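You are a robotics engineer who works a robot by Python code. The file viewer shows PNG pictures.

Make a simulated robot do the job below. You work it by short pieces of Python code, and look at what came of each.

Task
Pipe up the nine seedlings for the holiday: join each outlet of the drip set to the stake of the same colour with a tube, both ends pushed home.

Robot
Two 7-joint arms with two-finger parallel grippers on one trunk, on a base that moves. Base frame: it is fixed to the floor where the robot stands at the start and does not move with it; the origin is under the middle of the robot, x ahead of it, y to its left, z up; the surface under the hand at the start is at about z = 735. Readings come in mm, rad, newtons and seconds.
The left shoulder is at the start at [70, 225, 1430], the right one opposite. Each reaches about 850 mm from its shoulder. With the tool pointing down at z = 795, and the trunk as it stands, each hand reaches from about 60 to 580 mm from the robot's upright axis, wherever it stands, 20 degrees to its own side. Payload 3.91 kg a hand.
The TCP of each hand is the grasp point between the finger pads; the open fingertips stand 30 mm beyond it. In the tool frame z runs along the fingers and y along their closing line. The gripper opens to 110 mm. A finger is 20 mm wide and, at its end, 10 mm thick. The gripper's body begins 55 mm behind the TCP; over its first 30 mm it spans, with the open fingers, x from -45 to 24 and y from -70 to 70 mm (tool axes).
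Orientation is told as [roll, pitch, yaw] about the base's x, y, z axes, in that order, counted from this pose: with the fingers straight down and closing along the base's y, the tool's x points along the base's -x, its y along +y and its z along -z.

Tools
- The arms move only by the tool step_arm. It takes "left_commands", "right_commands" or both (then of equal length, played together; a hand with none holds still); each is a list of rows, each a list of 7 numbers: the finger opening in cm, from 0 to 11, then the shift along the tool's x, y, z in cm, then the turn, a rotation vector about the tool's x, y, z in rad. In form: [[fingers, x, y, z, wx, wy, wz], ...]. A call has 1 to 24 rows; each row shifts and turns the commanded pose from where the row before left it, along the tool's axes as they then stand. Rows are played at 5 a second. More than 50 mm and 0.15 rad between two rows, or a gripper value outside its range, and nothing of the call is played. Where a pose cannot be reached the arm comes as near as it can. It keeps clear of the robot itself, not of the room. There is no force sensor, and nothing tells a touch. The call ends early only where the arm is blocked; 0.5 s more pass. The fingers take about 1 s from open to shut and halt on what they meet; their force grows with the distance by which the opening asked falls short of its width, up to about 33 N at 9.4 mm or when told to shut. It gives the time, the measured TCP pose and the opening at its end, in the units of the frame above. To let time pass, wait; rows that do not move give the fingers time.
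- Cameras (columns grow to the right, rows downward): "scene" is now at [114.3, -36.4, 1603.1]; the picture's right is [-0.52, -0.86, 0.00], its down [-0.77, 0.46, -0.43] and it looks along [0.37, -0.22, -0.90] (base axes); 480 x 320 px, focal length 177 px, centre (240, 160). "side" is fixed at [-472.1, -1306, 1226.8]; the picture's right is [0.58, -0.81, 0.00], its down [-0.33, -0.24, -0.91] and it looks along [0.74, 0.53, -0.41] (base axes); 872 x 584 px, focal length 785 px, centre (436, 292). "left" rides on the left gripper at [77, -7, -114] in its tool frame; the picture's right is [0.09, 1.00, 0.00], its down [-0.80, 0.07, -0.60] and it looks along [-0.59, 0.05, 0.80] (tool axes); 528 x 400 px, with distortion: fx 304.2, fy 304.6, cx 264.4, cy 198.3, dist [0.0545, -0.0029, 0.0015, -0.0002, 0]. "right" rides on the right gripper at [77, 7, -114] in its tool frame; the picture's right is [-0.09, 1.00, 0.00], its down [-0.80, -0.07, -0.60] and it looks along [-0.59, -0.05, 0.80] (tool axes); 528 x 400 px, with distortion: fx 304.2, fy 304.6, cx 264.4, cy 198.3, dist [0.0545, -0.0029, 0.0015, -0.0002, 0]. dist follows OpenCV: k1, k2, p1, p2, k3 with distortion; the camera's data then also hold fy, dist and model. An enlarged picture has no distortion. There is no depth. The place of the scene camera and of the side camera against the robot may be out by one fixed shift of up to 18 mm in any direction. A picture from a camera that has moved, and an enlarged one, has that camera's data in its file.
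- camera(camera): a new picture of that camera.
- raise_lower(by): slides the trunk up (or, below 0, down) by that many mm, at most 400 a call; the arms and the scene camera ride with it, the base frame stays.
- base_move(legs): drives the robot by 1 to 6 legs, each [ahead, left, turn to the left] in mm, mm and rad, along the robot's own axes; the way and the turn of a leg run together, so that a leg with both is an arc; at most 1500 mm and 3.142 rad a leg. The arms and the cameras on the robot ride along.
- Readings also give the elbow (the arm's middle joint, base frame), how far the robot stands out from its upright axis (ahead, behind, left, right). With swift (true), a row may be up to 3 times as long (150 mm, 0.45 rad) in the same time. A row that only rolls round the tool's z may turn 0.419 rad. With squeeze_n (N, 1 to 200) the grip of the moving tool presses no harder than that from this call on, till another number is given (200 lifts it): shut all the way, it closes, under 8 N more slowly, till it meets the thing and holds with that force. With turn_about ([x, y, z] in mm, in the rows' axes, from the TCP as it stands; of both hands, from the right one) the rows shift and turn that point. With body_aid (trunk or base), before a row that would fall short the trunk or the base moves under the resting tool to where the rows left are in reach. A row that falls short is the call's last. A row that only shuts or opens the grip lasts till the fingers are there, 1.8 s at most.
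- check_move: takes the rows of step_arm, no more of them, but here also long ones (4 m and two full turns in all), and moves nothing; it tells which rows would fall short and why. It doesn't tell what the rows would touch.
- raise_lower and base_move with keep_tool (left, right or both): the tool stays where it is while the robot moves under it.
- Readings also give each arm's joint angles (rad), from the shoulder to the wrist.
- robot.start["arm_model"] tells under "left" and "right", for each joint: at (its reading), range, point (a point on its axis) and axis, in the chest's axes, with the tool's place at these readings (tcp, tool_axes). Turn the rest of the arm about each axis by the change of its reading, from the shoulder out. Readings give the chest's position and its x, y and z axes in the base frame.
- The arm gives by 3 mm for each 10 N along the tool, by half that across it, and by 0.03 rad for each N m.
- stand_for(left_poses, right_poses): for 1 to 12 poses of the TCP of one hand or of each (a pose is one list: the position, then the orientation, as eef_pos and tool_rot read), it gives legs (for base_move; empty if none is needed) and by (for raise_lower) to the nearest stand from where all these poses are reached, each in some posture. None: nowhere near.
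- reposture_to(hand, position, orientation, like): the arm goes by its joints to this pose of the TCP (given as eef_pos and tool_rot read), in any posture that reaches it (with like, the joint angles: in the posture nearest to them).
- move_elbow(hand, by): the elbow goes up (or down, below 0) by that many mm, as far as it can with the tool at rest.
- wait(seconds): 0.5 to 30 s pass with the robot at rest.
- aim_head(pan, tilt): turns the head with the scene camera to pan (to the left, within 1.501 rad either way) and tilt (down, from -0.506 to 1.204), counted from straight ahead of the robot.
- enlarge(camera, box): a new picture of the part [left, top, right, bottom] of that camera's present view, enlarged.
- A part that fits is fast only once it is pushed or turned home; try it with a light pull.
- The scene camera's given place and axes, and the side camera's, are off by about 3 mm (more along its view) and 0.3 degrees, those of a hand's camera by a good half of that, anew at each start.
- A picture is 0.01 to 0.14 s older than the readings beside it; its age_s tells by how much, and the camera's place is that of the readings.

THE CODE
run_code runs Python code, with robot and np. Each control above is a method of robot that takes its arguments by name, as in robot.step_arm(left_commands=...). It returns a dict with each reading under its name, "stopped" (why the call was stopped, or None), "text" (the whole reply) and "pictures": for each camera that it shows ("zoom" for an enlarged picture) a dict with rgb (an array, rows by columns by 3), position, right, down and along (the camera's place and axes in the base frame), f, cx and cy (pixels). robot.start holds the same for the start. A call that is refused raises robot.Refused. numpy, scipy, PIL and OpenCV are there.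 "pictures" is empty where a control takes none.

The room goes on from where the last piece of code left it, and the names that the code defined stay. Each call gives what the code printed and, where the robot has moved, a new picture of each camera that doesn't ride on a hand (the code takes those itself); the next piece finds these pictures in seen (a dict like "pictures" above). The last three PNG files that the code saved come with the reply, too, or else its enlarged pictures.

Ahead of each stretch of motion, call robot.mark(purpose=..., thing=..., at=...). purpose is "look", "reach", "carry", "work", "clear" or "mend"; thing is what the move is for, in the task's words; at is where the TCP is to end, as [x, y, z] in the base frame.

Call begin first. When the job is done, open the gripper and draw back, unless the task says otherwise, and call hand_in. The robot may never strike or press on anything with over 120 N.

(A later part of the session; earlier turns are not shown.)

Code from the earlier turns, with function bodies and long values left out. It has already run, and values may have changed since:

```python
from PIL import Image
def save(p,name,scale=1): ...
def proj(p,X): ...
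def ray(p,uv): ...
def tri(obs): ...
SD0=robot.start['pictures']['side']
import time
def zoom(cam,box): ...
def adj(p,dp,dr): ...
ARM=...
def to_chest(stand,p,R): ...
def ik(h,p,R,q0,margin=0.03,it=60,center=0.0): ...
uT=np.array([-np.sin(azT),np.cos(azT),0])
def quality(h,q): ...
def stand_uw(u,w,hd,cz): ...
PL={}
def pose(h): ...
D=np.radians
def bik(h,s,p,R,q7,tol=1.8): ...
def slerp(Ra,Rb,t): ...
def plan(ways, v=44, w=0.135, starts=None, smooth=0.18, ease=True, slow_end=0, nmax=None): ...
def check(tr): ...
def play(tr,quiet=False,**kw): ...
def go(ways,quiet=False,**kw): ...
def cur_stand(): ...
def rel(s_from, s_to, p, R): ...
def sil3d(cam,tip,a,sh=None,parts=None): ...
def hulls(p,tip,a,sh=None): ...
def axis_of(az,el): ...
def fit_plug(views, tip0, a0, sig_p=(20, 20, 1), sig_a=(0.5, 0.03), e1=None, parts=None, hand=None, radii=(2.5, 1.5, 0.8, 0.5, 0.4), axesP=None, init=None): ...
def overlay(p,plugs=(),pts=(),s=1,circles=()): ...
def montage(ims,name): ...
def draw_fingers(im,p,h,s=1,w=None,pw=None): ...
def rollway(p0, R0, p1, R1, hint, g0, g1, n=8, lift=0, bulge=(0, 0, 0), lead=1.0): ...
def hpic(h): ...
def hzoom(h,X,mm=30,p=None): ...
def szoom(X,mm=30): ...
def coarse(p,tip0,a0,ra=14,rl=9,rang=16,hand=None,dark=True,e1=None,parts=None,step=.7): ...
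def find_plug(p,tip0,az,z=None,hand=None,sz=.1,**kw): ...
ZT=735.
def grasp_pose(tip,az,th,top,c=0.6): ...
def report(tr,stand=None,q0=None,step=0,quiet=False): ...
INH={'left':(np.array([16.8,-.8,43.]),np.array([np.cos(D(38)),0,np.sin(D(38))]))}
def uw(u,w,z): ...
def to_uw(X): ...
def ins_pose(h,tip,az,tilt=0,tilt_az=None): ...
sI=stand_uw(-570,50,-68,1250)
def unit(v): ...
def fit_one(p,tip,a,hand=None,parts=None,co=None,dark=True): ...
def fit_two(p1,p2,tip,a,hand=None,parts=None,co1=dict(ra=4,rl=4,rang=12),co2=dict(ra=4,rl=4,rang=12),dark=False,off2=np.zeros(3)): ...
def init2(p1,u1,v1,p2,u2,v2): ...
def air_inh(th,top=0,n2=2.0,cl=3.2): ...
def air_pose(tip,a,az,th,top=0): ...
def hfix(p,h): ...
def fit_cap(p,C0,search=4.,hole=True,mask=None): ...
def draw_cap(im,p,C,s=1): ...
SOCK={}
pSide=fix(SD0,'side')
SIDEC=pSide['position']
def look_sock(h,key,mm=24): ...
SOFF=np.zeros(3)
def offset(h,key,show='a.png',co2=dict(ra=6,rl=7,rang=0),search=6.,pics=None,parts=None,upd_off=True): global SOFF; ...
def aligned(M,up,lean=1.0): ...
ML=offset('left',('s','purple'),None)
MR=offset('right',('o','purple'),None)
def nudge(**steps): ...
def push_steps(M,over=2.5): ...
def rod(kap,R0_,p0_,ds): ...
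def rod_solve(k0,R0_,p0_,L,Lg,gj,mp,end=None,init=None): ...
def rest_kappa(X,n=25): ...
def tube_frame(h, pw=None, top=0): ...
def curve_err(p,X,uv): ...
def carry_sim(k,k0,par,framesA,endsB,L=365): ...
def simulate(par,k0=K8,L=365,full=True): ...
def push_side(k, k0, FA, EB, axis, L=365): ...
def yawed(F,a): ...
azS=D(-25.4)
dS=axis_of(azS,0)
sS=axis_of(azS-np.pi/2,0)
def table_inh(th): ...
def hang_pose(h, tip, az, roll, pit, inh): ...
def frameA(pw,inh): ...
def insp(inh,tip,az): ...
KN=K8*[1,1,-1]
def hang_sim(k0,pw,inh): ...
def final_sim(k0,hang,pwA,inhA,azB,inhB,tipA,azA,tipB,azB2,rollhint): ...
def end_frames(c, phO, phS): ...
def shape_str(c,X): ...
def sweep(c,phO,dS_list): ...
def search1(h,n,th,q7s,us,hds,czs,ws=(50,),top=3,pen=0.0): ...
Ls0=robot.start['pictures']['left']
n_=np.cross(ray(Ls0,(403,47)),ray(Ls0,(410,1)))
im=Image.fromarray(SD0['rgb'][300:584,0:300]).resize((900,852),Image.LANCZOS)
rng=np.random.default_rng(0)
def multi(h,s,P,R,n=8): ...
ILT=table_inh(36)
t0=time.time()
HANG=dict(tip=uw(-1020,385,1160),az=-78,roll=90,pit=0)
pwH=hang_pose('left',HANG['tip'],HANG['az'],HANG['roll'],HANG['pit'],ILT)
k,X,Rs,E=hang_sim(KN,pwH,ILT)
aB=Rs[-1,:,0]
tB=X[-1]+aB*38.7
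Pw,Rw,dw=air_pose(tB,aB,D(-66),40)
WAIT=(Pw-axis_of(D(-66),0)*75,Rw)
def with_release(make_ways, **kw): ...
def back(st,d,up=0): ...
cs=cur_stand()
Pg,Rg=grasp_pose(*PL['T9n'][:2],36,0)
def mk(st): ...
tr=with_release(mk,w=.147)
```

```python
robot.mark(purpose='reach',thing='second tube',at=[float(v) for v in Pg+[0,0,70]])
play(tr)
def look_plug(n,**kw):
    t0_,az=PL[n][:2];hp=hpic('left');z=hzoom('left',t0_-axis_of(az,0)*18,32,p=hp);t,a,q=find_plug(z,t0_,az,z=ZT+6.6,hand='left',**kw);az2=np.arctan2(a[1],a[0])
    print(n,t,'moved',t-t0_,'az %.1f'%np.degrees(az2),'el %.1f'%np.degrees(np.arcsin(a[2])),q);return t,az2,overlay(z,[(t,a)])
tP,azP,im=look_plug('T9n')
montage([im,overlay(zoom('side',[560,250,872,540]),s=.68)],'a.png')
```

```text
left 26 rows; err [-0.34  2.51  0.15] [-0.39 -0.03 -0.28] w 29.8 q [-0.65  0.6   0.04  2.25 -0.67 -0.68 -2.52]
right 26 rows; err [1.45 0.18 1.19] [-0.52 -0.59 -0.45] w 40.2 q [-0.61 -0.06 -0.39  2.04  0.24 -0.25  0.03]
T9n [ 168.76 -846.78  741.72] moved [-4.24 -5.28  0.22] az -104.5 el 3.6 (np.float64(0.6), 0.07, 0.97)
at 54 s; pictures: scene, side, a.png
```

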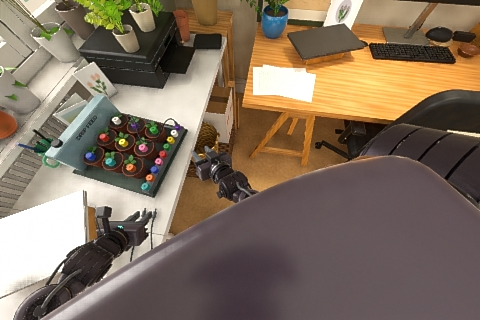

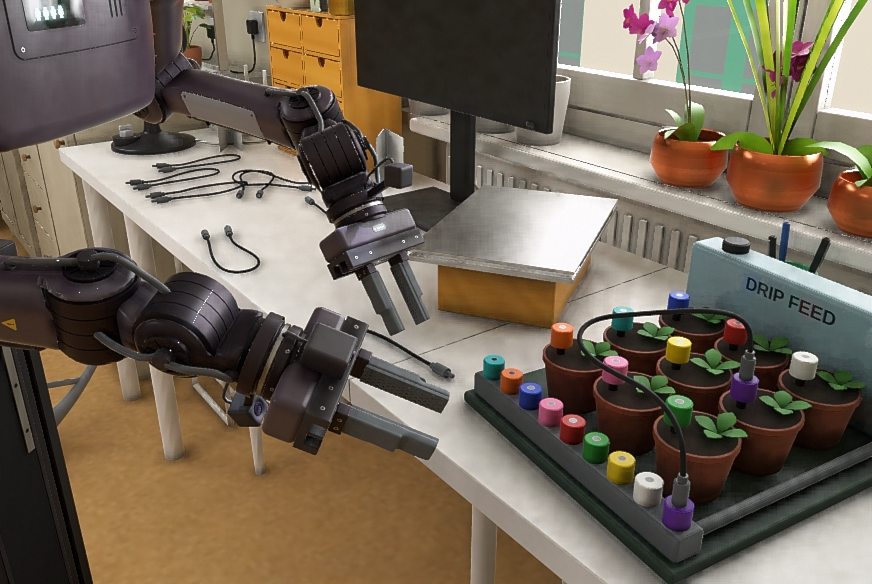

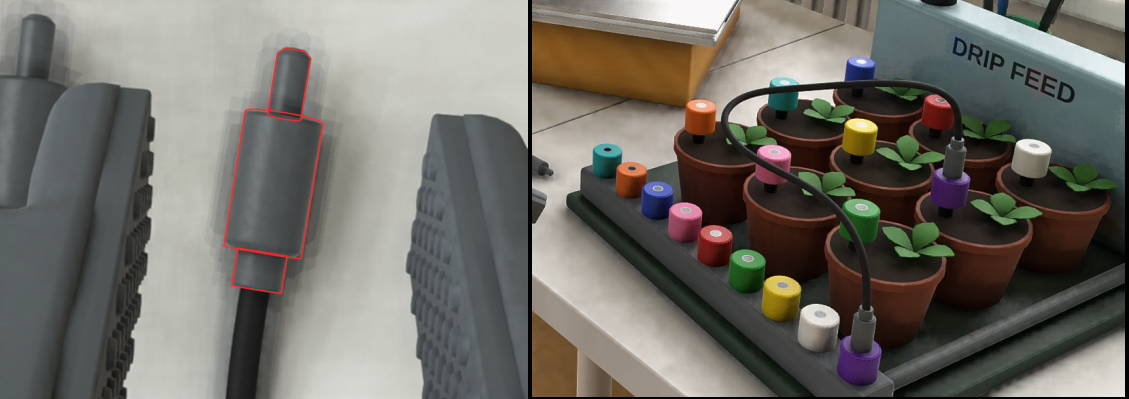

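```python
def pick(t,az,th=36,zplan=None):
    P,R=grasp_pose(t,az,th,0,c=0.2);P0=pose('left')[0]
    if zplan is not None: P=P+[0,0,(P0[2]-zplan)*.4]
    robot.mark(purpose='reach',thing='tube end on the table',at=[float(v) for v in P])
    tr=plan({'left':[(P+[0,0,25],R,28),(P,R,28)]},v=25,slow_end=1);c=check(tr);assert c=='every row is in reach',c
    tr['left']+=[tr['left'][-1],(P,R,0.)];play(tr)
    INH['left']=table_inh(th);hp=hpic('left');P,R=pose('left');tip=P+R@INH['left'][0];a=R@INH['left'][1];z=hzoom('left',tip-a*16,22,p=hp)
    t1,a1,q=fit_one(z,tip,a,'left',None,dict(ra=4,rl=2,rang=0),False);INH['left']=(R.T@(t1-P),INH['left'][1]);print('in hand',INH['left'][0],'vs',table_inh(th)[0],q)
    return draw_fingers(overlay(z,[(t1,a1)]),z,'left')
im=pick(tP,azP,zplan=Pg[2]+70);montage([im],'a.png')
cs=cur_stand();P,R=pose('left');PH,RH=rel(sI,cs,*pwH)
W=rollway(P+[0,0,30],R,PH,RH,D(-60),0,0,n=8);p0=P+[0,0,30]
W=[(np.r_[(p0+(PH-p0)*((i+1)/8)**2.2)[:2],(p0+(PH-p0)*(1-(1-(i+1)/8)**1.5))[2]],R_,g) for i,(p,R_,g) in enumerate(W)]
tr=plan({'left':[(p0,R,0)]+W},v=40,slow_end=2);report(tr,step=3);print(check(tr));print([to_uw(t[0]).round() for t in tr['left'][::3]])
```

```text
left 7 rows; err [2.1  0.69 1.71] [-0.13 -0.11  0.12] w 11.7 q [-0.56  0.58 -0.09  2.02 -0.57 -0.57 -2.72]
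in hand [16.72  0.33 42.25] vs [17.26  0.   42.64] (0.82, 0.08, 0.97)
left 19 rows; end q [ 0.48  0.09 -1.16  2.04  1.19 -0.69 -1.86] err 85.1 margin 0.03@7 cam 139@12 env 47 table@0
[[ -0.56   0.6   -0.11   2.02  -0.55  -0.55  -2.71   0.     0.     0.29 179.47]
 [ -0.69   0.65   0.05   2.29  -0.57  -0.59  -2.4    0.     0.     0.23 176.47]
 [ -0.56  -0.34   0.46   2.48  -1.21  -0.81  -2.44   0.     0.     0.03 177.55]
 [ -0.48  -0.37   0.3    2.48  -1.01  -0.82  -2.21  37.76   0.05   0.03 173.2 ]
 [  1.48   1.    -2.39   2.48   1.38  -1.08  -1.63  85.11   0.2    0.03 139.5 ]
 [  0.5    0.37  -1.26   2.33   1.35  -0.89  -2.14   0.     0.     0.12 167.53]
 [  0.49   0.12  -1.18   2.07   1.21  -0.72  -1.89   0.     0.     0.26 165.06]]
  arm gap 72@19 end 72
left hand would fall short: row 7, 8, 9, 10, 11, 12, 13, 14, 15, 16 (row 7: the arm would meet the robot's body; short by 27.0 mm and 0.105 rad; another posture of the arm reaches the last pose; with body_aid the robot looks for a place from which the rows are in reach)
[array([-711.,  425.,  764.]), array([-714.,  424.,  853.]), array([-732.,  419.,  944.]), array([-769.,  408., 1024.]), array([-829.,  392., 1090.]), array([-912.,  368., 1139.]), array([-981.,  349., 1157.])]
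at 56 s; pictures: scene, side, a.png
```

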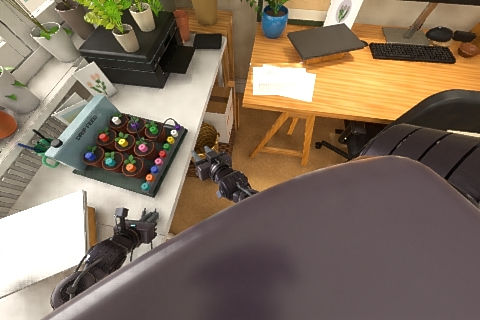

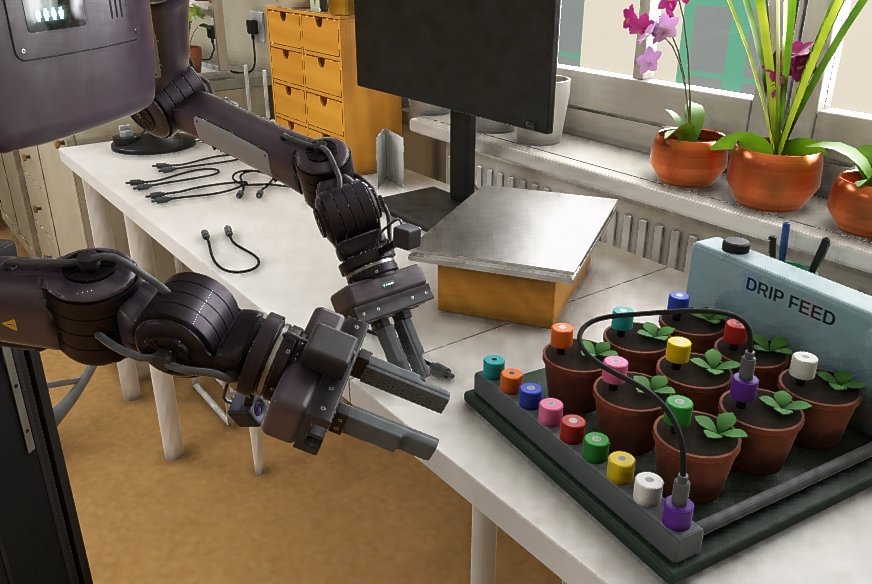

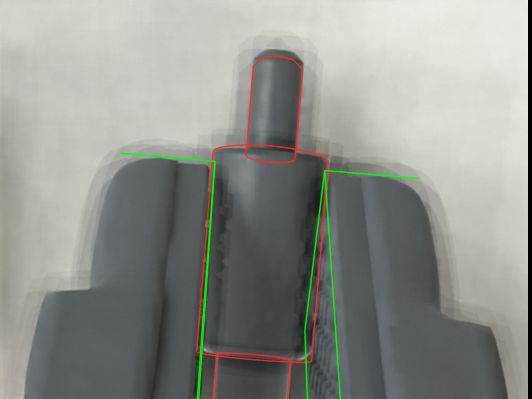

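```python
def lift_plan(ex=1.2,ez=1.4,roll=-60,lead=1.0,bulge=(0,0,0),first=25,target=None):
    cs=cur_stand();P,R=pose('left');PH,RH=rel(sI,cs,*(target or pwH));p0=P+[0,0,first];W=rollway(p0,R,PH,RH,D(roll),0,0,n=8,lead=lead)
    W=[(np.r_[(p0+(PH-p0)*((i+1)/8)**ex)[:2],(p0+(PH-p0)*(1-(1-(i+1)/8)**ez))[2]]+np.array(bulge)*4*(i+1)/8*(1-(i+1)/8),R_,g) for i,(p,R_,g) in enumerate(W)]
    return plan({'left':[(p0,R,0)]+W},v=40,slow_end=2)
for ex,ez in((1.3,1.3),(1.1,1.2),(1.0,1.0)):
    tr=lift_plan(ex,ez);report(tr);print(check(tr)[:200]);print([to_uw(t[0]).round() for t in tr['left'][::3]])
Image.fromarray(np.zeros((8,8,3),np.uint8)).save('a.png')
```

```text
left 19 rows; end q [ 0.05 -0.22 -0.86  2.08  0.8  -0.47 -2.14] err 2.8 margin 0.03@8 cam 172@19 env 47 table@0
  arm gap 84@19 end 84
every row is in reach
[array([-711.,  425.,  764.]), array([-729.,  420.,  845.]), array([-771.,  408.,  928.]), array([-821.,  394., 1005.]), array([-878.,  378., 1073.]), array([-940.,  360., 1130.]), array([-984.,  348., 1156.])]
left 19 rows; end q [ 0.09 -0.18 -0.88  2.08  0.84 -0.48 -2.11] err 0.0 margin 0.08@9 cam 172@19 env 47 table@0
  arm gap 83@19 end 83
every row is in reach
[array([-711.,  425.,  764.]), array([-738.,  417.,  841.]), array([-786.,  403.,  919.]), array([-838.,  389.,  994.]), array([-892.,  374., 1063.]), array([-947.,  358., 1124.]), array([-984.,  348., 1155.])]
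left 19 rows; end q [ 0.07 -0.2  -0.87  2.08  0.82 -0.48 -2.12] err 0.0 margin 0.15@9 cam 172@19 env 47 table@0
  arm gap 68@9 end 83
every row is in reach
[array([-711.,  425.,  764.]), array([-744.,  415.,  833.]), array([-796.,  401.,  902.]), array([-847.,  386.,  971.]), array([-899.,  372., 1039.]), array([-950.,  358., 1108.]), array([-985.,  348., 1154.])]
at 56 s; pictures: scene, side, a.png
```

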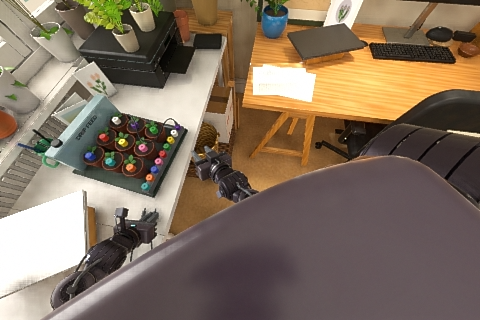

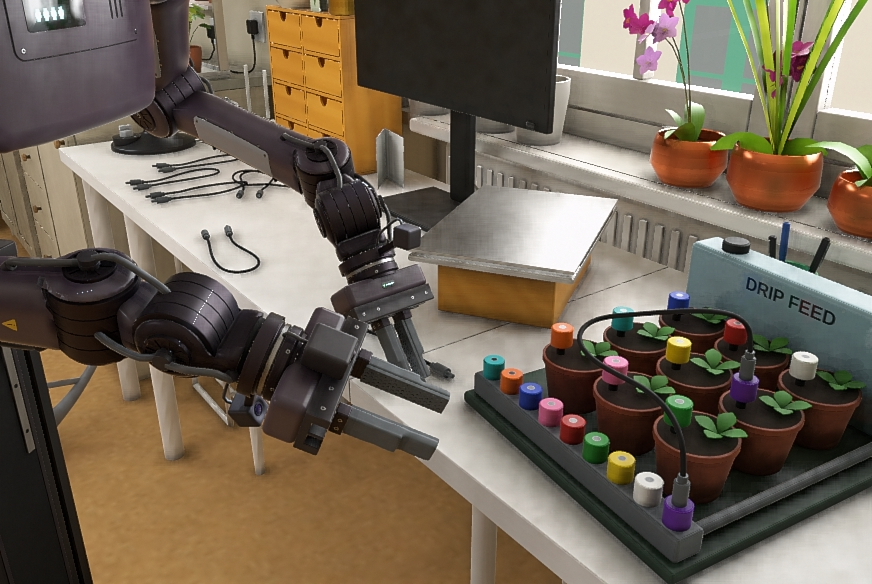

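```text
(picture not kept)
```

```python
HANG.update(az=-90);pwH=hang_pose('left',HANG['tip'],HANG['az'],HANG['roll'],HANG['pit'],ILT)
tr=lift_plan(1.0,1.0);q=report(tr);c=check(tr);print(c[:200]);assert c=='every row is in reach' and q['info']['left'][1]>.08
robot.mark(purpose='carry',thing='second tube',at=[float(v) for v in tr['left'][-1][0]])
play(tr)
def predict_hang():
    k,X,Rs,E=hang_sim(KN,pose('left'),INH['left']);a=Rs[-1,:,0];return X[-1]+a*38.7,a,(k,X,Rs,E)
tB,aB,HS=predict_hang();print(to_uw(tB),to_uw(aB))
time.sleep(1.5)
pr=hpic('right');s=szoom(tB-aB*18,60)
montage([overlay(pr,[(tB,aB)]),overlay(s,[(tB,aB)],s=.68)],'a.png')
```

```text
left 18 rows; end q [-0.01 -0.11 -0.67  2.19  0.36 -0.63 -1.89] err 0.0 margin 0.15@10 cam 167@18 env 47 table@0
  arm gap 80@8 end 103
every row is in reach
left 18 rows; err [-0.35 -1.35  0.6 ] [ 0.22 -0.29  0.27] w 11.8 q [-0.01 -0.13 -0.67  2.19  0.36 -0.63 -1.9 ]
[-1005.78   345.45   833.24] [-0.11  0.36 -0.93]
at 63 s; pictures: scene, side, a.png
```

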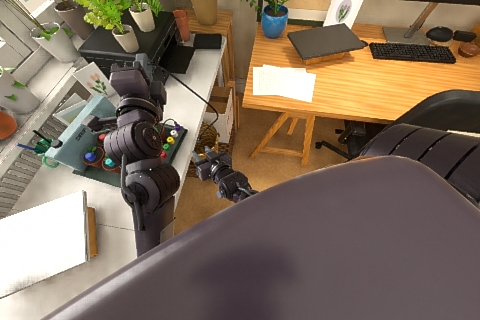

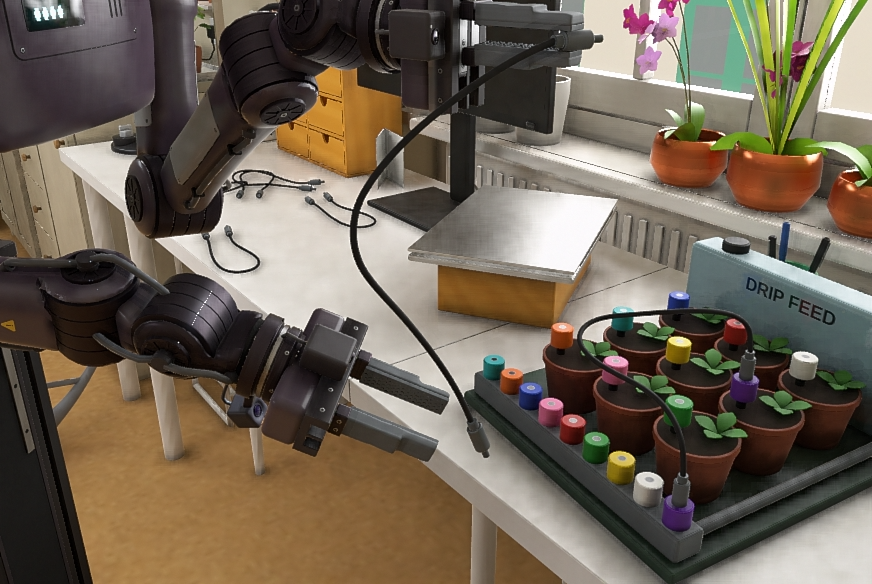

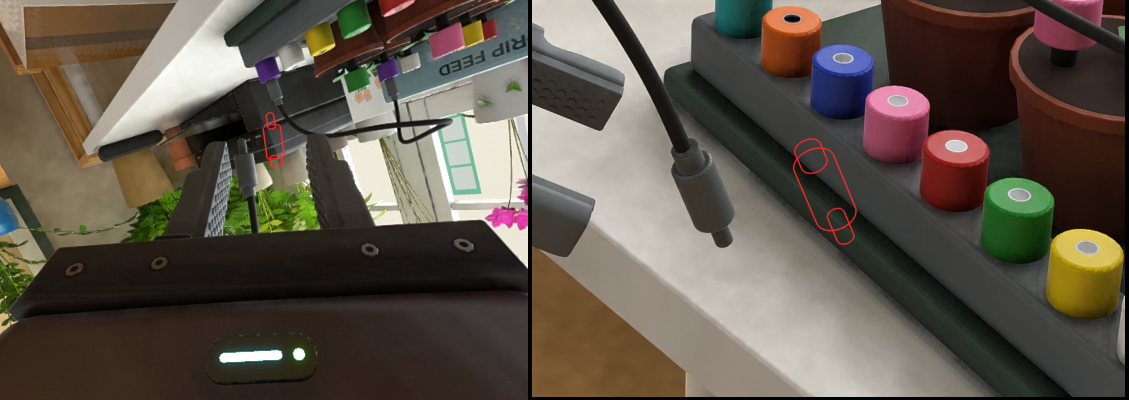

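```python
def sfix(p): return adj(p,-SOFF,np.zeros(3))
def hanging(T0,a0,ra=4,rang=8):
    z=hzoom('right',T0-a0*18,26);s=sfix(szoom(T0-a0*18+SOFF,22))
    t1,a,t2,q=fit_two(z,s,T0,a0,hand='right',co1=dict(ra=ra,rl=ra,rang=rang),co2=dict(ra=ra,rl=ra,rang=rang));print('B',to_uw(t1),to_uw(a),'miss',t2-t1,q)
    u=proj(s,t2-a*18)[0].astype(int);im=np.pad(overlay(s,[(t2,a)]),((250,250),(250,250),(0,0)))[u[1]+50:u[1]+450,u[0]+80:u[0]+420]
    return t1,a,[overlay(z,[(t1,a)]),im]
T0,a0,q=init2(pr,(243,139),(249,195),sfix(s),(193/.68,245/.68),(152/.68,146/.68));print(T0,a0,q)
tB,aB,ims=hanging(T0,a0);montage(ims,'a.png')
tB2,aB2,_=hanging(tB,aB);print(tB2-tB)
```

```text
[  -21.81 -1043.62   841.41] [ 0.29 -0.22 -0.93] (2.3, 0.7, 38.3)
B [-991.64  307.37  842.47] [-0.08  0.34 -0.94] miss [-2.01 -0.65 -2.86] (((0.91, 0.22, 0.99), (0.92, 0.03, 1.0)), (None, 0.08, 1.0), (None, 0.03, 0.99), 59)
B [-991.64  307.37  842.46] [-0.08  0.34 -0.94] miss [-1.98 -0.64 -2.83] (((0.97, 0.09, 1.0), (0.99, 0.05, 1.0)), (None, 0.09, 1.0), (None, 0.04, 1.0), 59)
[-0.01  0.   -0.02]
at 64 s; pictures: a.png
```

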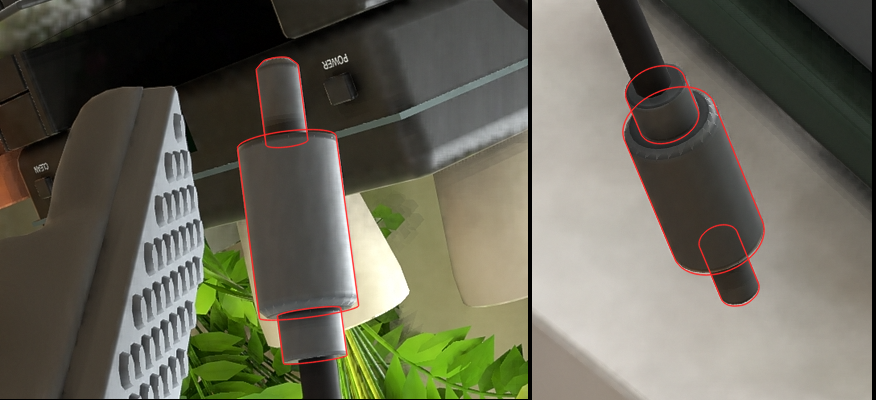

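```python
def lean(c,azB,azS_=-105,azO=-38,hint=-90):
    X=final_sim(KN,HS,pose('left'),INH['left'],D(azB),air_inh(40),SOCK['s',c]-[0,0,10],D(azS_),SOCK['o',c]-[0,0,10],D(azO),D(hint));m=(SOCK['o',c]+SOCK['s',c])/2
    return '%s azB %d: right %.0f..%.0f apex %s'%(c,azB,((X-m)@sS).min(),((X-m)@sS).max(),shape_str(c,X))
for azB in(-45,-66,-85): print(lean('white',azB))
def take(tB,aB,az=-66,th=40):
    P0,R0_=pose('right');P,R,d=air_pose(tB,aB,D(az),th);dist=(P-P0)@d;print('approach',R0_.T@(P-P0))
    robot.mark(purpose='reach',thing='hanging end of the tube',at=[float(v) for v in P])
    tr=plan({'right':[(P-d*min(max(dist*.6,18),30),slerp(R0_,R,.8),40),(P,R,36)]},v=20,w=.1);c=check(tr);assert c=='every row is in reach',c
    tr['right']+=[tr['right'][-1],(P,R,0.)];play(tr)
    INH['right']=air_inh(th);hpic('right');P,R=pose('right');tip=P+R@INH['right'][0];a=R@INH['right'][1];z=hzoom('right',tip-a*16,22)
    t1,a1,q=fit_one(z,tip,a,'right',None,dict(ra=5,rl=2,rang=0),False);INH['right']=(R.T@(t1-P),INH['right'][1]);print('in hand',INH['right'][0],'vs',air_inh(th)[0],q)
    s=sfix(szoom(t1-a*14+SOFF,22));u=proj(s,t1-a*18)[0].astype(int);im=np.pad(draw_fingers(overlay(s,[(t1,a)]),s,'right'),((250,250),(250,250),(0,0)))[u[1]+50:u[1]+450,u[0]+80:u[0]+420]
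    return [draw_fingers(overlay(z,[(t1,a1)]),z,'right'),im]
montage(take(tB,aB,-72),'a.png')
```

```text
white azB -45: right -14..14 apex ( -12, -22,z971)
white azB -66: right -14..18 apex (  15, -18,z971)
white azB -85: right -14..38 apex (  35, -14,z967)
approach [-24.95  -9.87  26.9 ]
right 6 rows; err [-3.44 -1.4   2.04] [ 0.24  0.1  -0.21] w 11.5 q [-0.5  -0.13 -0.4   2.    0.38 -0.33 -0.05]
in hand [20.62 -0.23 41.45] vs [19.29  0.   40.4 ] (0.99, 0.15, 1.0)
at 66 s; pictures: scene, side, a.png
```

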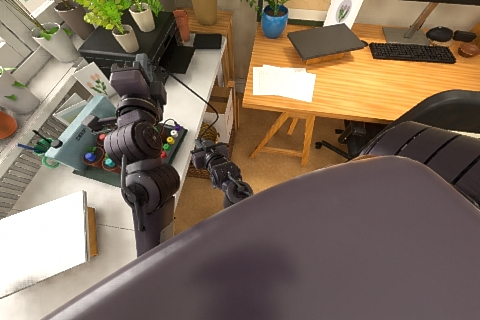

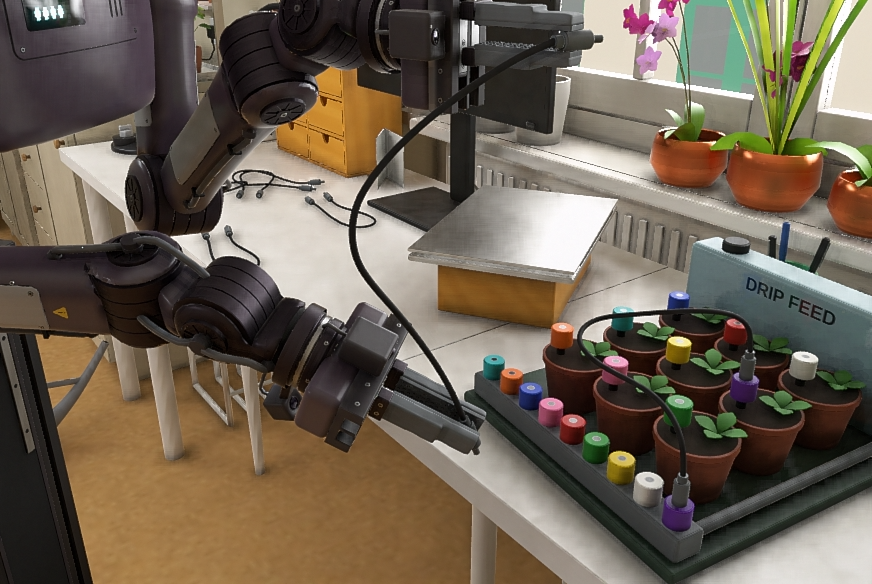

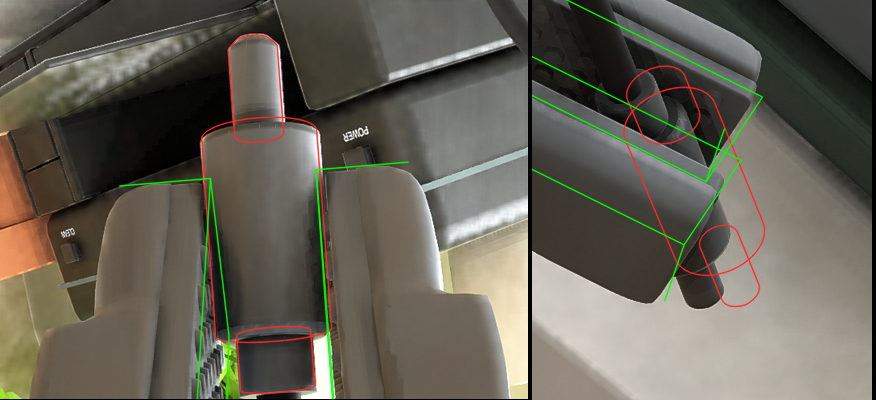

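```python
DS={'s':np.array([2.2,-4.5,0]),'o':np.array([-.8,-2.9,-1.8])}
print(ML['X']-SOCK['s','purple'],MR['X']-SOCK['o','purple'])
SOFFS={'left':np.array([-.9,4.8,-1.2]),'right':np.array([-.3,2.5,2.5])}
def ends_dist(tr): return [round(float(np.linalg.norm(a[0]+a[1]@(INH['left'][0]-INH['left'][1]*38.7)-b[0]-b[1]@(INH['right'][0]-INH['right'][1]*38.7)))) for a,b in zip(tr['left'],tr['right'])]
def hover_plan(c,azL=-105,azR=-38,up=9,offR=(0,0,0),roll=-90,liftR=10):
    Pl,Rl=ins_pose('left',SOCK['s',c]+DS['s']+[0,0,up],D(azL));Pr,Rr=ins_pose('right',SOCK['o',c]+DS['o']+[0,0,up]+offR,D(azR))
    WL=rollway(*pose('left'),Pl+[0,0,45]-axis_of(D(azL),0)*15,Rl,D(roll),0,0,n=7,bulge=uT*35)+[(Pl,Rl,0)]
    WR=rollway(*pose('right'),Pr+[0,0,12]-dS*30,Rr,0,0,0,n=7,lift=liftR)+[(Pr,Rr,0)]
    tr=plan({'left':WL,'right':WR},v=40,slow_end=1.5);q=report(tr);c_=check(tr);print(c_[:300],max(ends_dist(tr)),ends_dist(tr)[0]);return tr,q,c_
def off2(c,hands=('left','right'),**kw):
    global SOFF
    M={}
    for h in hands:
        SOFF=SOFFS[h];M[h]=offset(h,('s' if h=='left' else 'o',c),None,upd_off=False,**kw)
    montage(sum([m['ims'] for m in M.values()],[]),'a.png');SOFF=SOFFS['right'];return M
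tr,q,c_=hover_plan('white');assert c_=='every row is in reach' and q['info']['gap']>15 and min(q['info'][h][3] for h in('left','right'))>8
robot.mark(purpose='carry',thing='tube to the white stake and outlet',at=[float(v) for v in tr['left'][-1][0]])
play(tr);M=off2('white')
```

```text
[ 2.73 -4.52 -0.18] [-1.56 -3.04 -2.  ]
left 16 rows; end q [ 0.77  0.08  0.19  0.69 -0.74 -0.61 -0.16] err 0.0 margin 0.32@2 cam 127@12 env 25 pots@16
right 16 rows; end q [ 0.23  0.08 -0.35  1.46 -0.33 -0.74  0.22] err 0.0 margin 0.33@1 cam 126@12 env 74 pots@16
  arm gap 87@0 end 169
every row is in reach 288 288
left 16 rows; err [-3.32 -1.75 -0.36] [0.11 0.08 0.01] w 11.8 q [ 0.76  0.01  0.35  0.73 -0.7  -0.72 -0.31]
right 16 rows; err [-1.17 -1.08  2.56] [-0.22  0.14 -0.01] w 11.5 q [ 0.16 -0.09 -0.19  1.48 -0.29 -0.79 -0.05]
left ('s', 'white') to mouth [  3.54  -0.35 -10.78] miss 0.43 lean [4.32 5.71] inh [16.67  0.64 42.14] th 29.4 
   mouth [  306.71 -1220.32   839.59] side moved [0.01 0.01 0.03] soff [-1.64  9.71  0.68] (0.76, 0.16, 0.94) (0.54, 0.11, 0.74) (0.88, 0.04, 0.09) (None, 0.02, 0.02)
right ('o', 'white') to mouth [ 3.77 -2.66 -9.93] miss 0.06 lean [-0.98  0.56] inh [20.55  0.03 41.43] th 38.8 
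   mouth [   88.97 -1144.35   792.95] side moved [0.01 0.01 0.01] soff [-1.25  5.47  1.43] (0.98, 0.13, 1.0) (0.94, 0.14, 1.0) (0.97, 0.03, 0.15) (None, 0.03, 0.06)
at 70 s; pictures: scene, side, a.png
```

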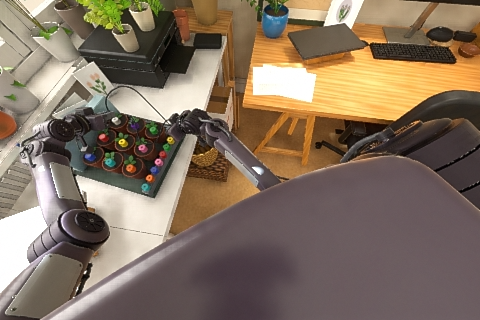

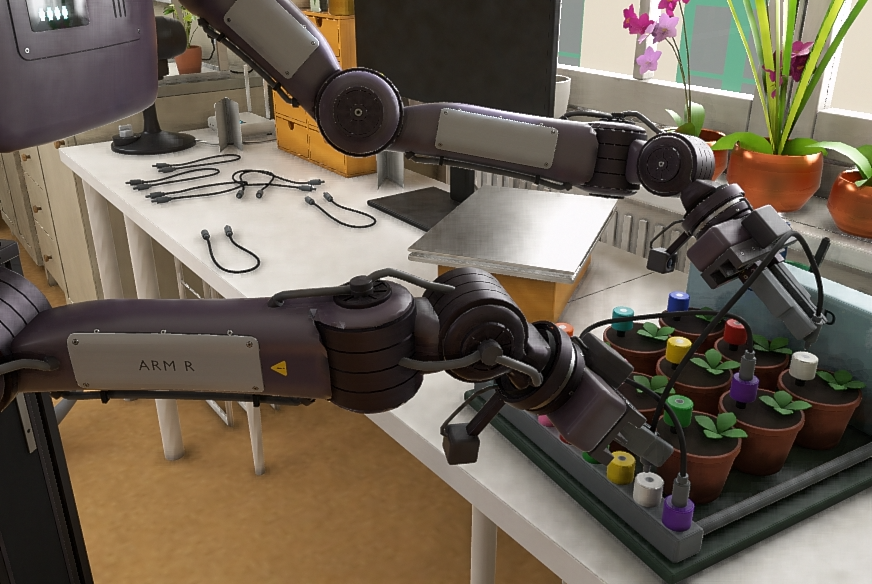

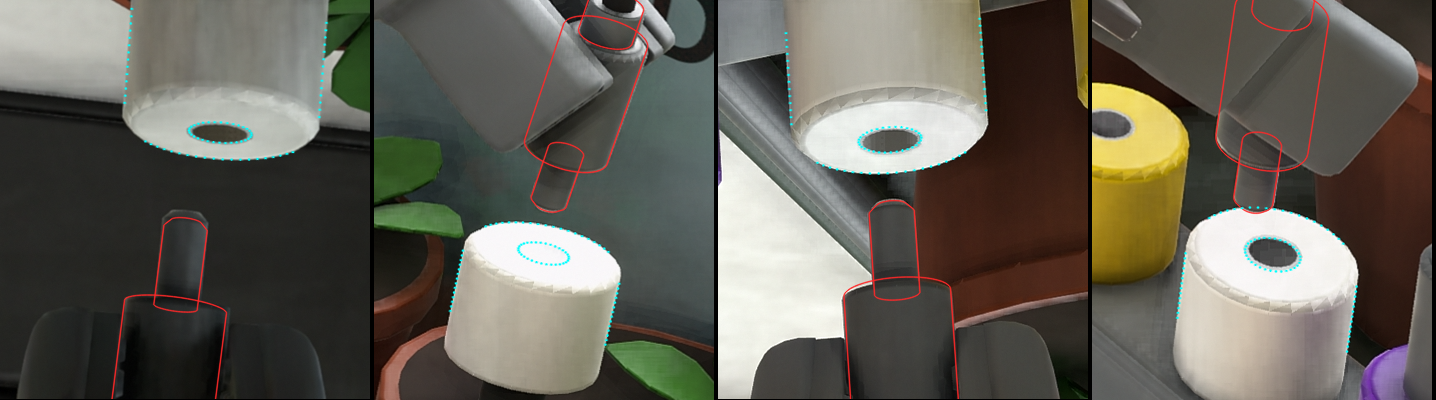

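```python
INH['left']=(M['left']['R'].T@(M['left']['tip']-M['left']['P'])+M['left']['R'].T@M['left']['a']*.7,M['left']['R'].T@M['left']['a'])
SOFFS['left']=np.array([-1.6,9.7,.7])
M['left']=off2('white',('left',))['left'];m=M['left']
s=adj(szoom(m['tip']+[0,0,18]+SOFFS['left'],16),-SOFFS['left'],np.zeros(3))
z=hzoom('left',m['tip']+[0,0,18],22)
montage([draw_fingers(overlay(z,[(m['tip'],m['a'])]),z,'left'),draw_fingers(overlay(s,[(m['tip'],m['a'])]),s,'left')],'b.png')
```

```text
left ('s', 'white') to mouth [  3.11  -0.84 -10.57] miss 0.10 lean [4.83 6.44] inh [17.25  0.8  42.46] th 28.5 
   mouth [  306.44 -1220.76   839.15] side moved [0.01 0.01 0.03] soff [-1.74  9.97  1.66] (0.75, 0.22, 0.96) (0.78, 0.08, 0.96) (0.86, 0.05, 0.15) (None, 0.01, 0.02)
at 70 s; pictures: a.png, b.png
```

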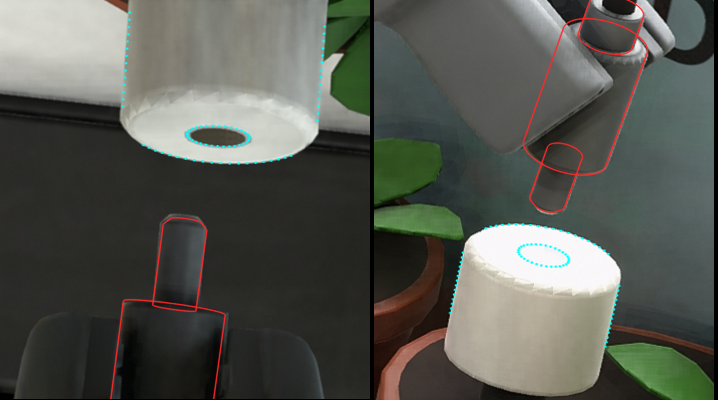

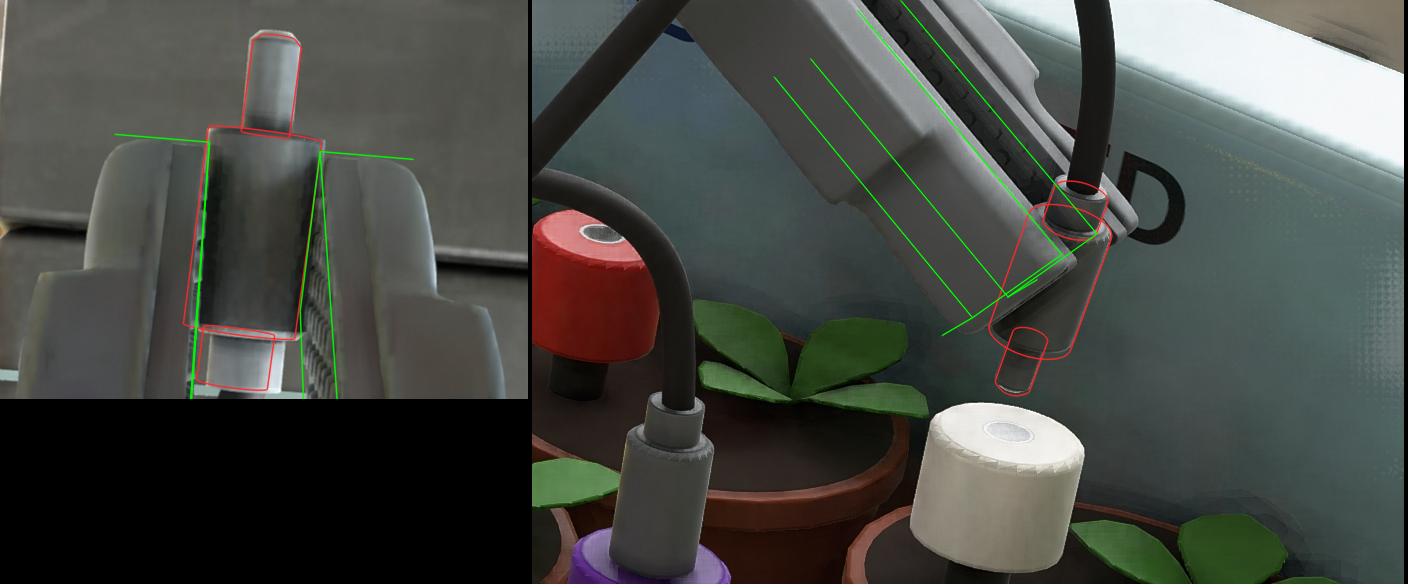

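```python
def fit_tip(p,tip,a,hand,co,parts=None):
    # position only; the axis is known
    v=unit(tip-a*20-p['position']);e1=unit(np.cross(v,a));A=np.stack([e1,np.cross(v,e1),v],1);sc=None
    if co: sc,tip,a=coarse(p,tip,a,e1=e1,hand=hand,parts=parts,dark=False,step=.4,**dict(co,rang=0))
    t,a,e,w=fit_plug([p],tip,a,sig_p=(5,5,.02),sig_a=(.0005,.0005),e1=e1,axesP=A,hand=hand,parts=parts,radii=(.8,.5,.35))
    return t,(None if sc is None else round(float(sc),2),round(e,2),round(w,2))
_sil3d_old=sil3d
def sil3d(cam,tip,a,sh=None,parts=None):
    S=_sil3d_old(cam,tip,a,sh,parts);S=S[~((S[:,3]==1)&(S[:,4]==-1))]   # the rear rim is rounded: leave it out
    if not parts or 's' in parts:
        t=S[(S[:,3]==1)&(S[:,0]==0)];S=np.r_[S,t,t]
    return S
def offset(h,key,show='a.png',co2=dict(ra=6,rl=7,rang=8),search=7.,pics=None,parts=None,upd_off=False,co1=dict(ra=3,rl=1.5)):
    z,s,tip,a,C=pics or look_sock(h,key);P,R=pose(h);s3=adj(s,-SOFFS[h],np.zeros(3))
    at=R.T@a;at[1]=0;a=R@unit(at)
    for it in range(2):
        t1,q1=fit_tip(z,tip,a,h,co1 if it==0 else None);tip=t1
        t2,a2,q=fit_one(s3,t1,a,h,parts,co2 if it==0 else None,False)
        if it==0:q2=q
        s3=adj(s3,t1-t2,np.zeros(3));n2=unit(np.cross(t1-s3['position'],a2));an=unit(np.cross(R[:,1],n2));a=an*np.sign(an@a)
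    t2,q3=fit_tip(s3,t1,a,h,None,parts);s3=adj(s3,t1-t2,np.zeros(3));so=s['position']-s3['position']
    Cs=C-so;C1,qc=fit_cap(z,Cs,search,mask=hulls(z,t1,a));C2,qs=fit_cap(s3,Cs,0,mask=hulls(s3,t1,a))
    X,e=tri([(z,proj(z,C1)[0]),(s3,proj(s3,C2)[0])]);d=X-t1;at=R.T@a
    print(h,key,'to mouth',d,'miss %.2f'%e[0],'lean',np.degrees(a[:2]),'inh',R.T@(t1-P),'th %.1f'%np.degrees(np.arctan2(at[2],abs(at[0]))),'\n   mouth-SOCK',X-C,'side moved',C2-Cs,'soff',so,q1,q2,qc,qs)
    if e[0]<.4: SOFFS[h]=so;INH[h]=(R.T@(t1-P),at)
    u=proj(s3,(t1+X)/2)[0].astype(int);im=np.pad(draw_cap(overlay(s3,[(t1,a)]),s3,C2),((250,250),(250,250),(0,0)))[u[1]+20:u[1]+420,u[0]+80:u[0]+420]
    return dict(d=d,tip=t1,a=a,X=X,ims=[draw_cap(overlay(z,[(t1,a)]),z,C1)[:,80:450],im],P=P,R=R,miss=e[0])
M=off2('white')
def cam_vs_caps(h,P,R,skip=None):
    c=P+R@np.array([85,-8 if h=='left' else 8,-125.]);out=[]
    for k_,X in SOCK.items():
        X=X+DS[k_[0]];dh=max(np.linalg.norm((c-X)[:2])-12-19,0);dv=max(c[2]-16-X[2],0);out.append((round(float(np.hypot(dh,dv)),1),k_))
    return min(out)
for az in(-105,-100,-97,-94,-90,-112,-118): print(az,cam_vs_caps('left',*ins_pose('left',M['left']['X']-[0,0,13],D(az))))
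```

```text
left ('s', 'white') to mouth [  3.22  -0.92 -10.28] miss 0.10 lean [1.53 6.08] inh [17.65  0.57 42.7 ] th 29.8 
   mouth-SOCK [ 1.9  -9.87 -2.03] side moved [0.01 0.01 0.03] soff [-1.54  9.89  1.98] (None, 0.08, 0.94) (0.84, 0.09, 0.95) (0.89, 0.05, 0.16) (None, 0.01, 0.02)
right ('o', 'white') to mouth [ 3.52 -2.48 -9.77] miss 0.09 lean [ 0.6  -0.86] inh [20.68 -0.01 41.54] th 40.9 
   mouth-SOCK [ 1.68 -5.12 -2.06] side moved [0.   0.01 0.01] soff [-1.03  5.31  1.68] (None, 0.13, 1.0) (0.99, 0.05, 1.0) (0.96, 0.03, 0.15) (None, 0.03, 0.06)
-105 (8.1, ('s', 'blue'))
-100 (0.8, ('s', 'teal'))
-97 (0.0, ('s', 'teal'))
-94 (0.0, ('s', 'teal'))
-90 (0.0, ('s', 'teal'))
-112 (0.0, ('s', 'blue'))
-118 (0.0, ('s', 'blue'))
at 70 s; pictures: a.png
```

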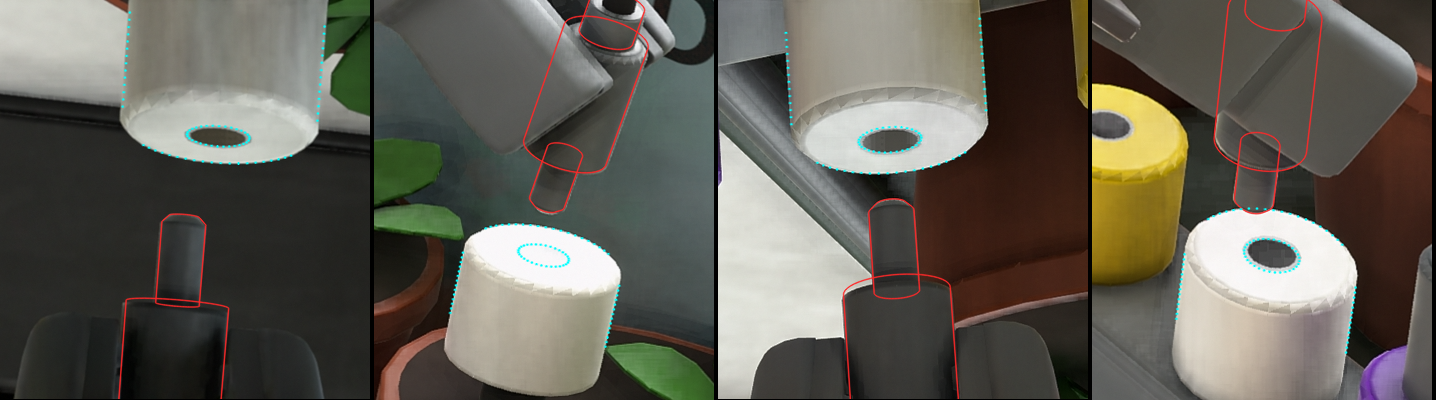

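```python
def align(M,c,up=3):
    robot.mark(purpose='carry',thing='tube to the %s stake and outlet'%c,at=[float(v) for v in aligned(next(iter(M.values())),up)[0]])
    go({h:[aligned(m,up)+(0,)] for h,m in M.items()},v=8,w=.06,quiet=True)
    return off2(c,tuple(M))
M=align(M,'white')
save(zoom('side',[560,220,872,430]),'b.png')
```

```text
left ('s', 'white') to mouth [-0.29  0.14 -2.77] miss 0.14 lean [0.09 0.3 ] inh [17.68  0.54 42.71] th 29.3 
   mouth-SOCK [ 1.64 -8.78  0.15] side moved [0.02 0.   0.05] soff [-1.23  8.79 -0.15] (None, 0.1, 0.97) (0.85, 0.08, 0.93) (0.99, 0.03, 0.21) (None, 0.02, 0.01)
right ('o', 'white') to mouth [-0.16  0.02 -2.82] miss 0.00 lean [-0.83  0.6 ] inh [20.59 -0.03 41.44] th 39.8 
   mouth-SOCK [ 2.57 -6.64 -2.51] side moved [0.01 0.   0.01] soff [-1.51  6.95  1.7 ] (None, 0.1, 1.0) (1.0, 0.04, 1.0) (0.84, 0.03, 0.13) (None, 0.02, 0.06)
at 71 s; pictures: scene, side, a.png, b.png
```

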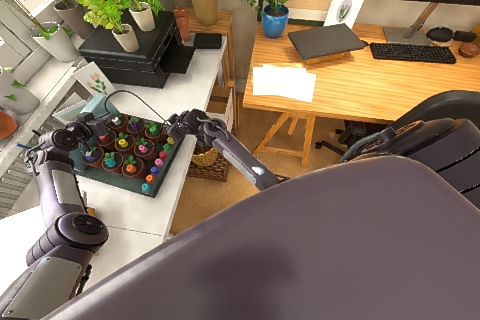

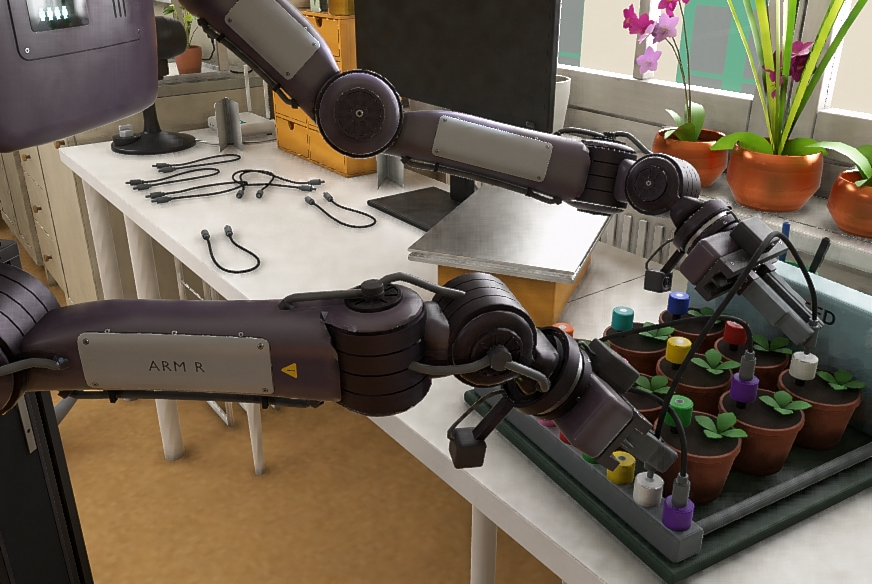

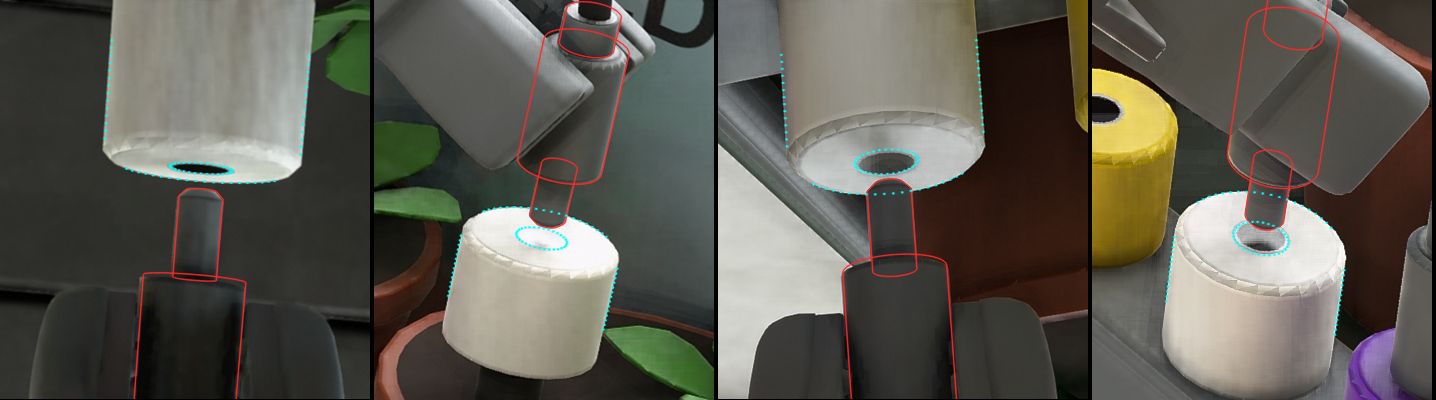

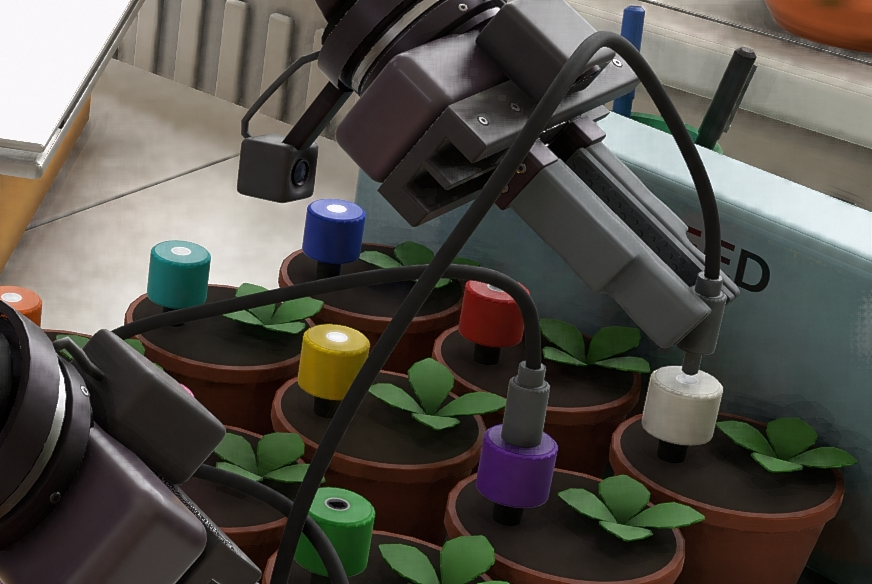

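```python
def seat_ims(c,hands=('left','right')):
    ims=[]
    for h in hands:
        key=('s' if h=='left' else 'o',c);hp=hpic(h);P,R=pose(h);tip=P+R@INH[h][0];a=R@INH[h][1];z=hzoom(h,tip-a*12,20,p=hp);s=szoom(SOCK[key]+[0,0,6],20);u=proj(s,SOCK[key])[0].astype(int)
        ims+=[overlay(z,[(tip,a)])[40:340,90:440],np.pad(overlay(s),((250,250),(250,250),(0,0)))[u[1]+30:u[1]+330,u[0]+100:u[0]+400]]
    return ims
def push(M,c,over=5.7):
    robot.mark(purpose='work',thing='push the tube ends home (%s)'%c,at=[float(v) for v in aligned(next(iter(M.values())),-10.6)[0]])
    nudge(**{h:push_steps(m,over) for h,m in M.items()});print({h:pose(h)[0]-m['P'] for h,m in M.items()});return seat_ims(c,tuple(M))
montage(push(M,'white'),'a.png')
```

```text
{'left': array([  1.43,   0.74, -16.29]), 'right': array([ -1.13,   1.69, -11.88])}
at 73 s; pictures: scene, side, a.png
```

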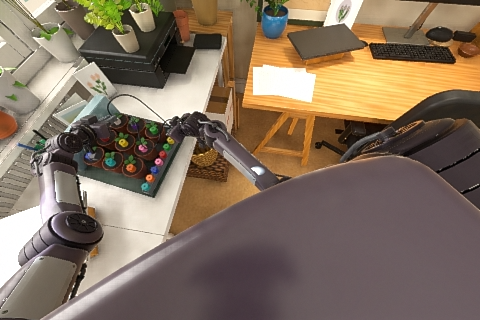

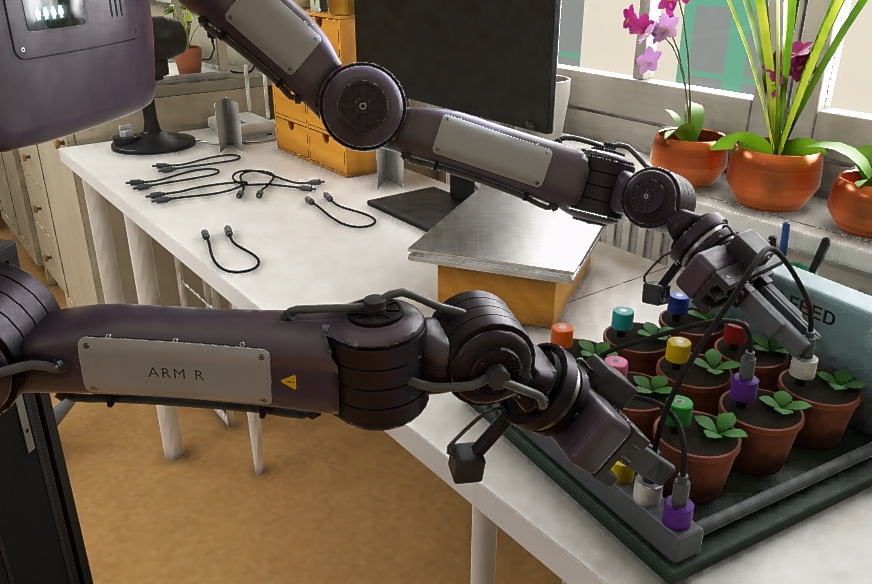

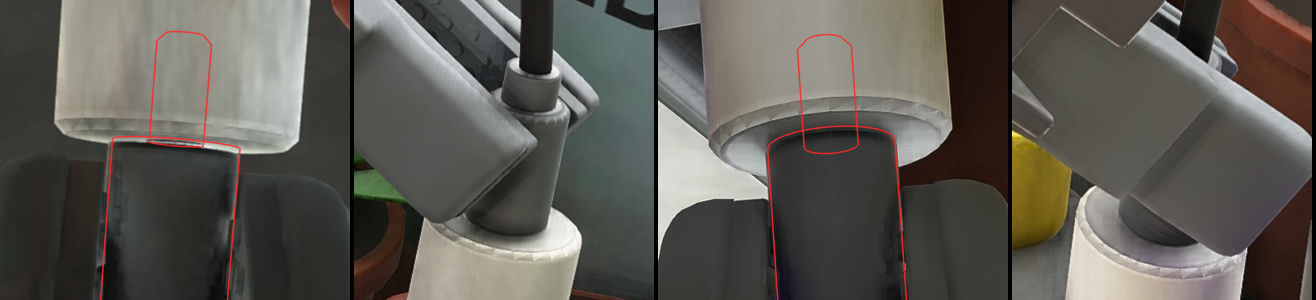

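```python
hp=hpic('left');P,R=pose('left');tip=P+R@INH['left'][0];z=hzoom('left',tip+[0,0,11],10,p=hp);s=szoom(SOCK['s','white'],10);u=proj(s,SOCK['s','white'])[0].astype(int)
s2=szoom(SOCK['s','purple'],10);u2=proj(s2,SOCK['s','purple'])[0].astype(int)
montage([overlay(z,s=2)[250:550,250:800],overlay(s,s=2)[2*u[1]-180:2*u[1]+120,2*u[0]-200:2*u[0]+200],overlay(s2,s=2)[2*u2[1]-180:2*u2[1]+120,2*u2[0]-200:2*u2[0]+200]],'a.png')
```

```text
at 73 s; pictures: a.png
```

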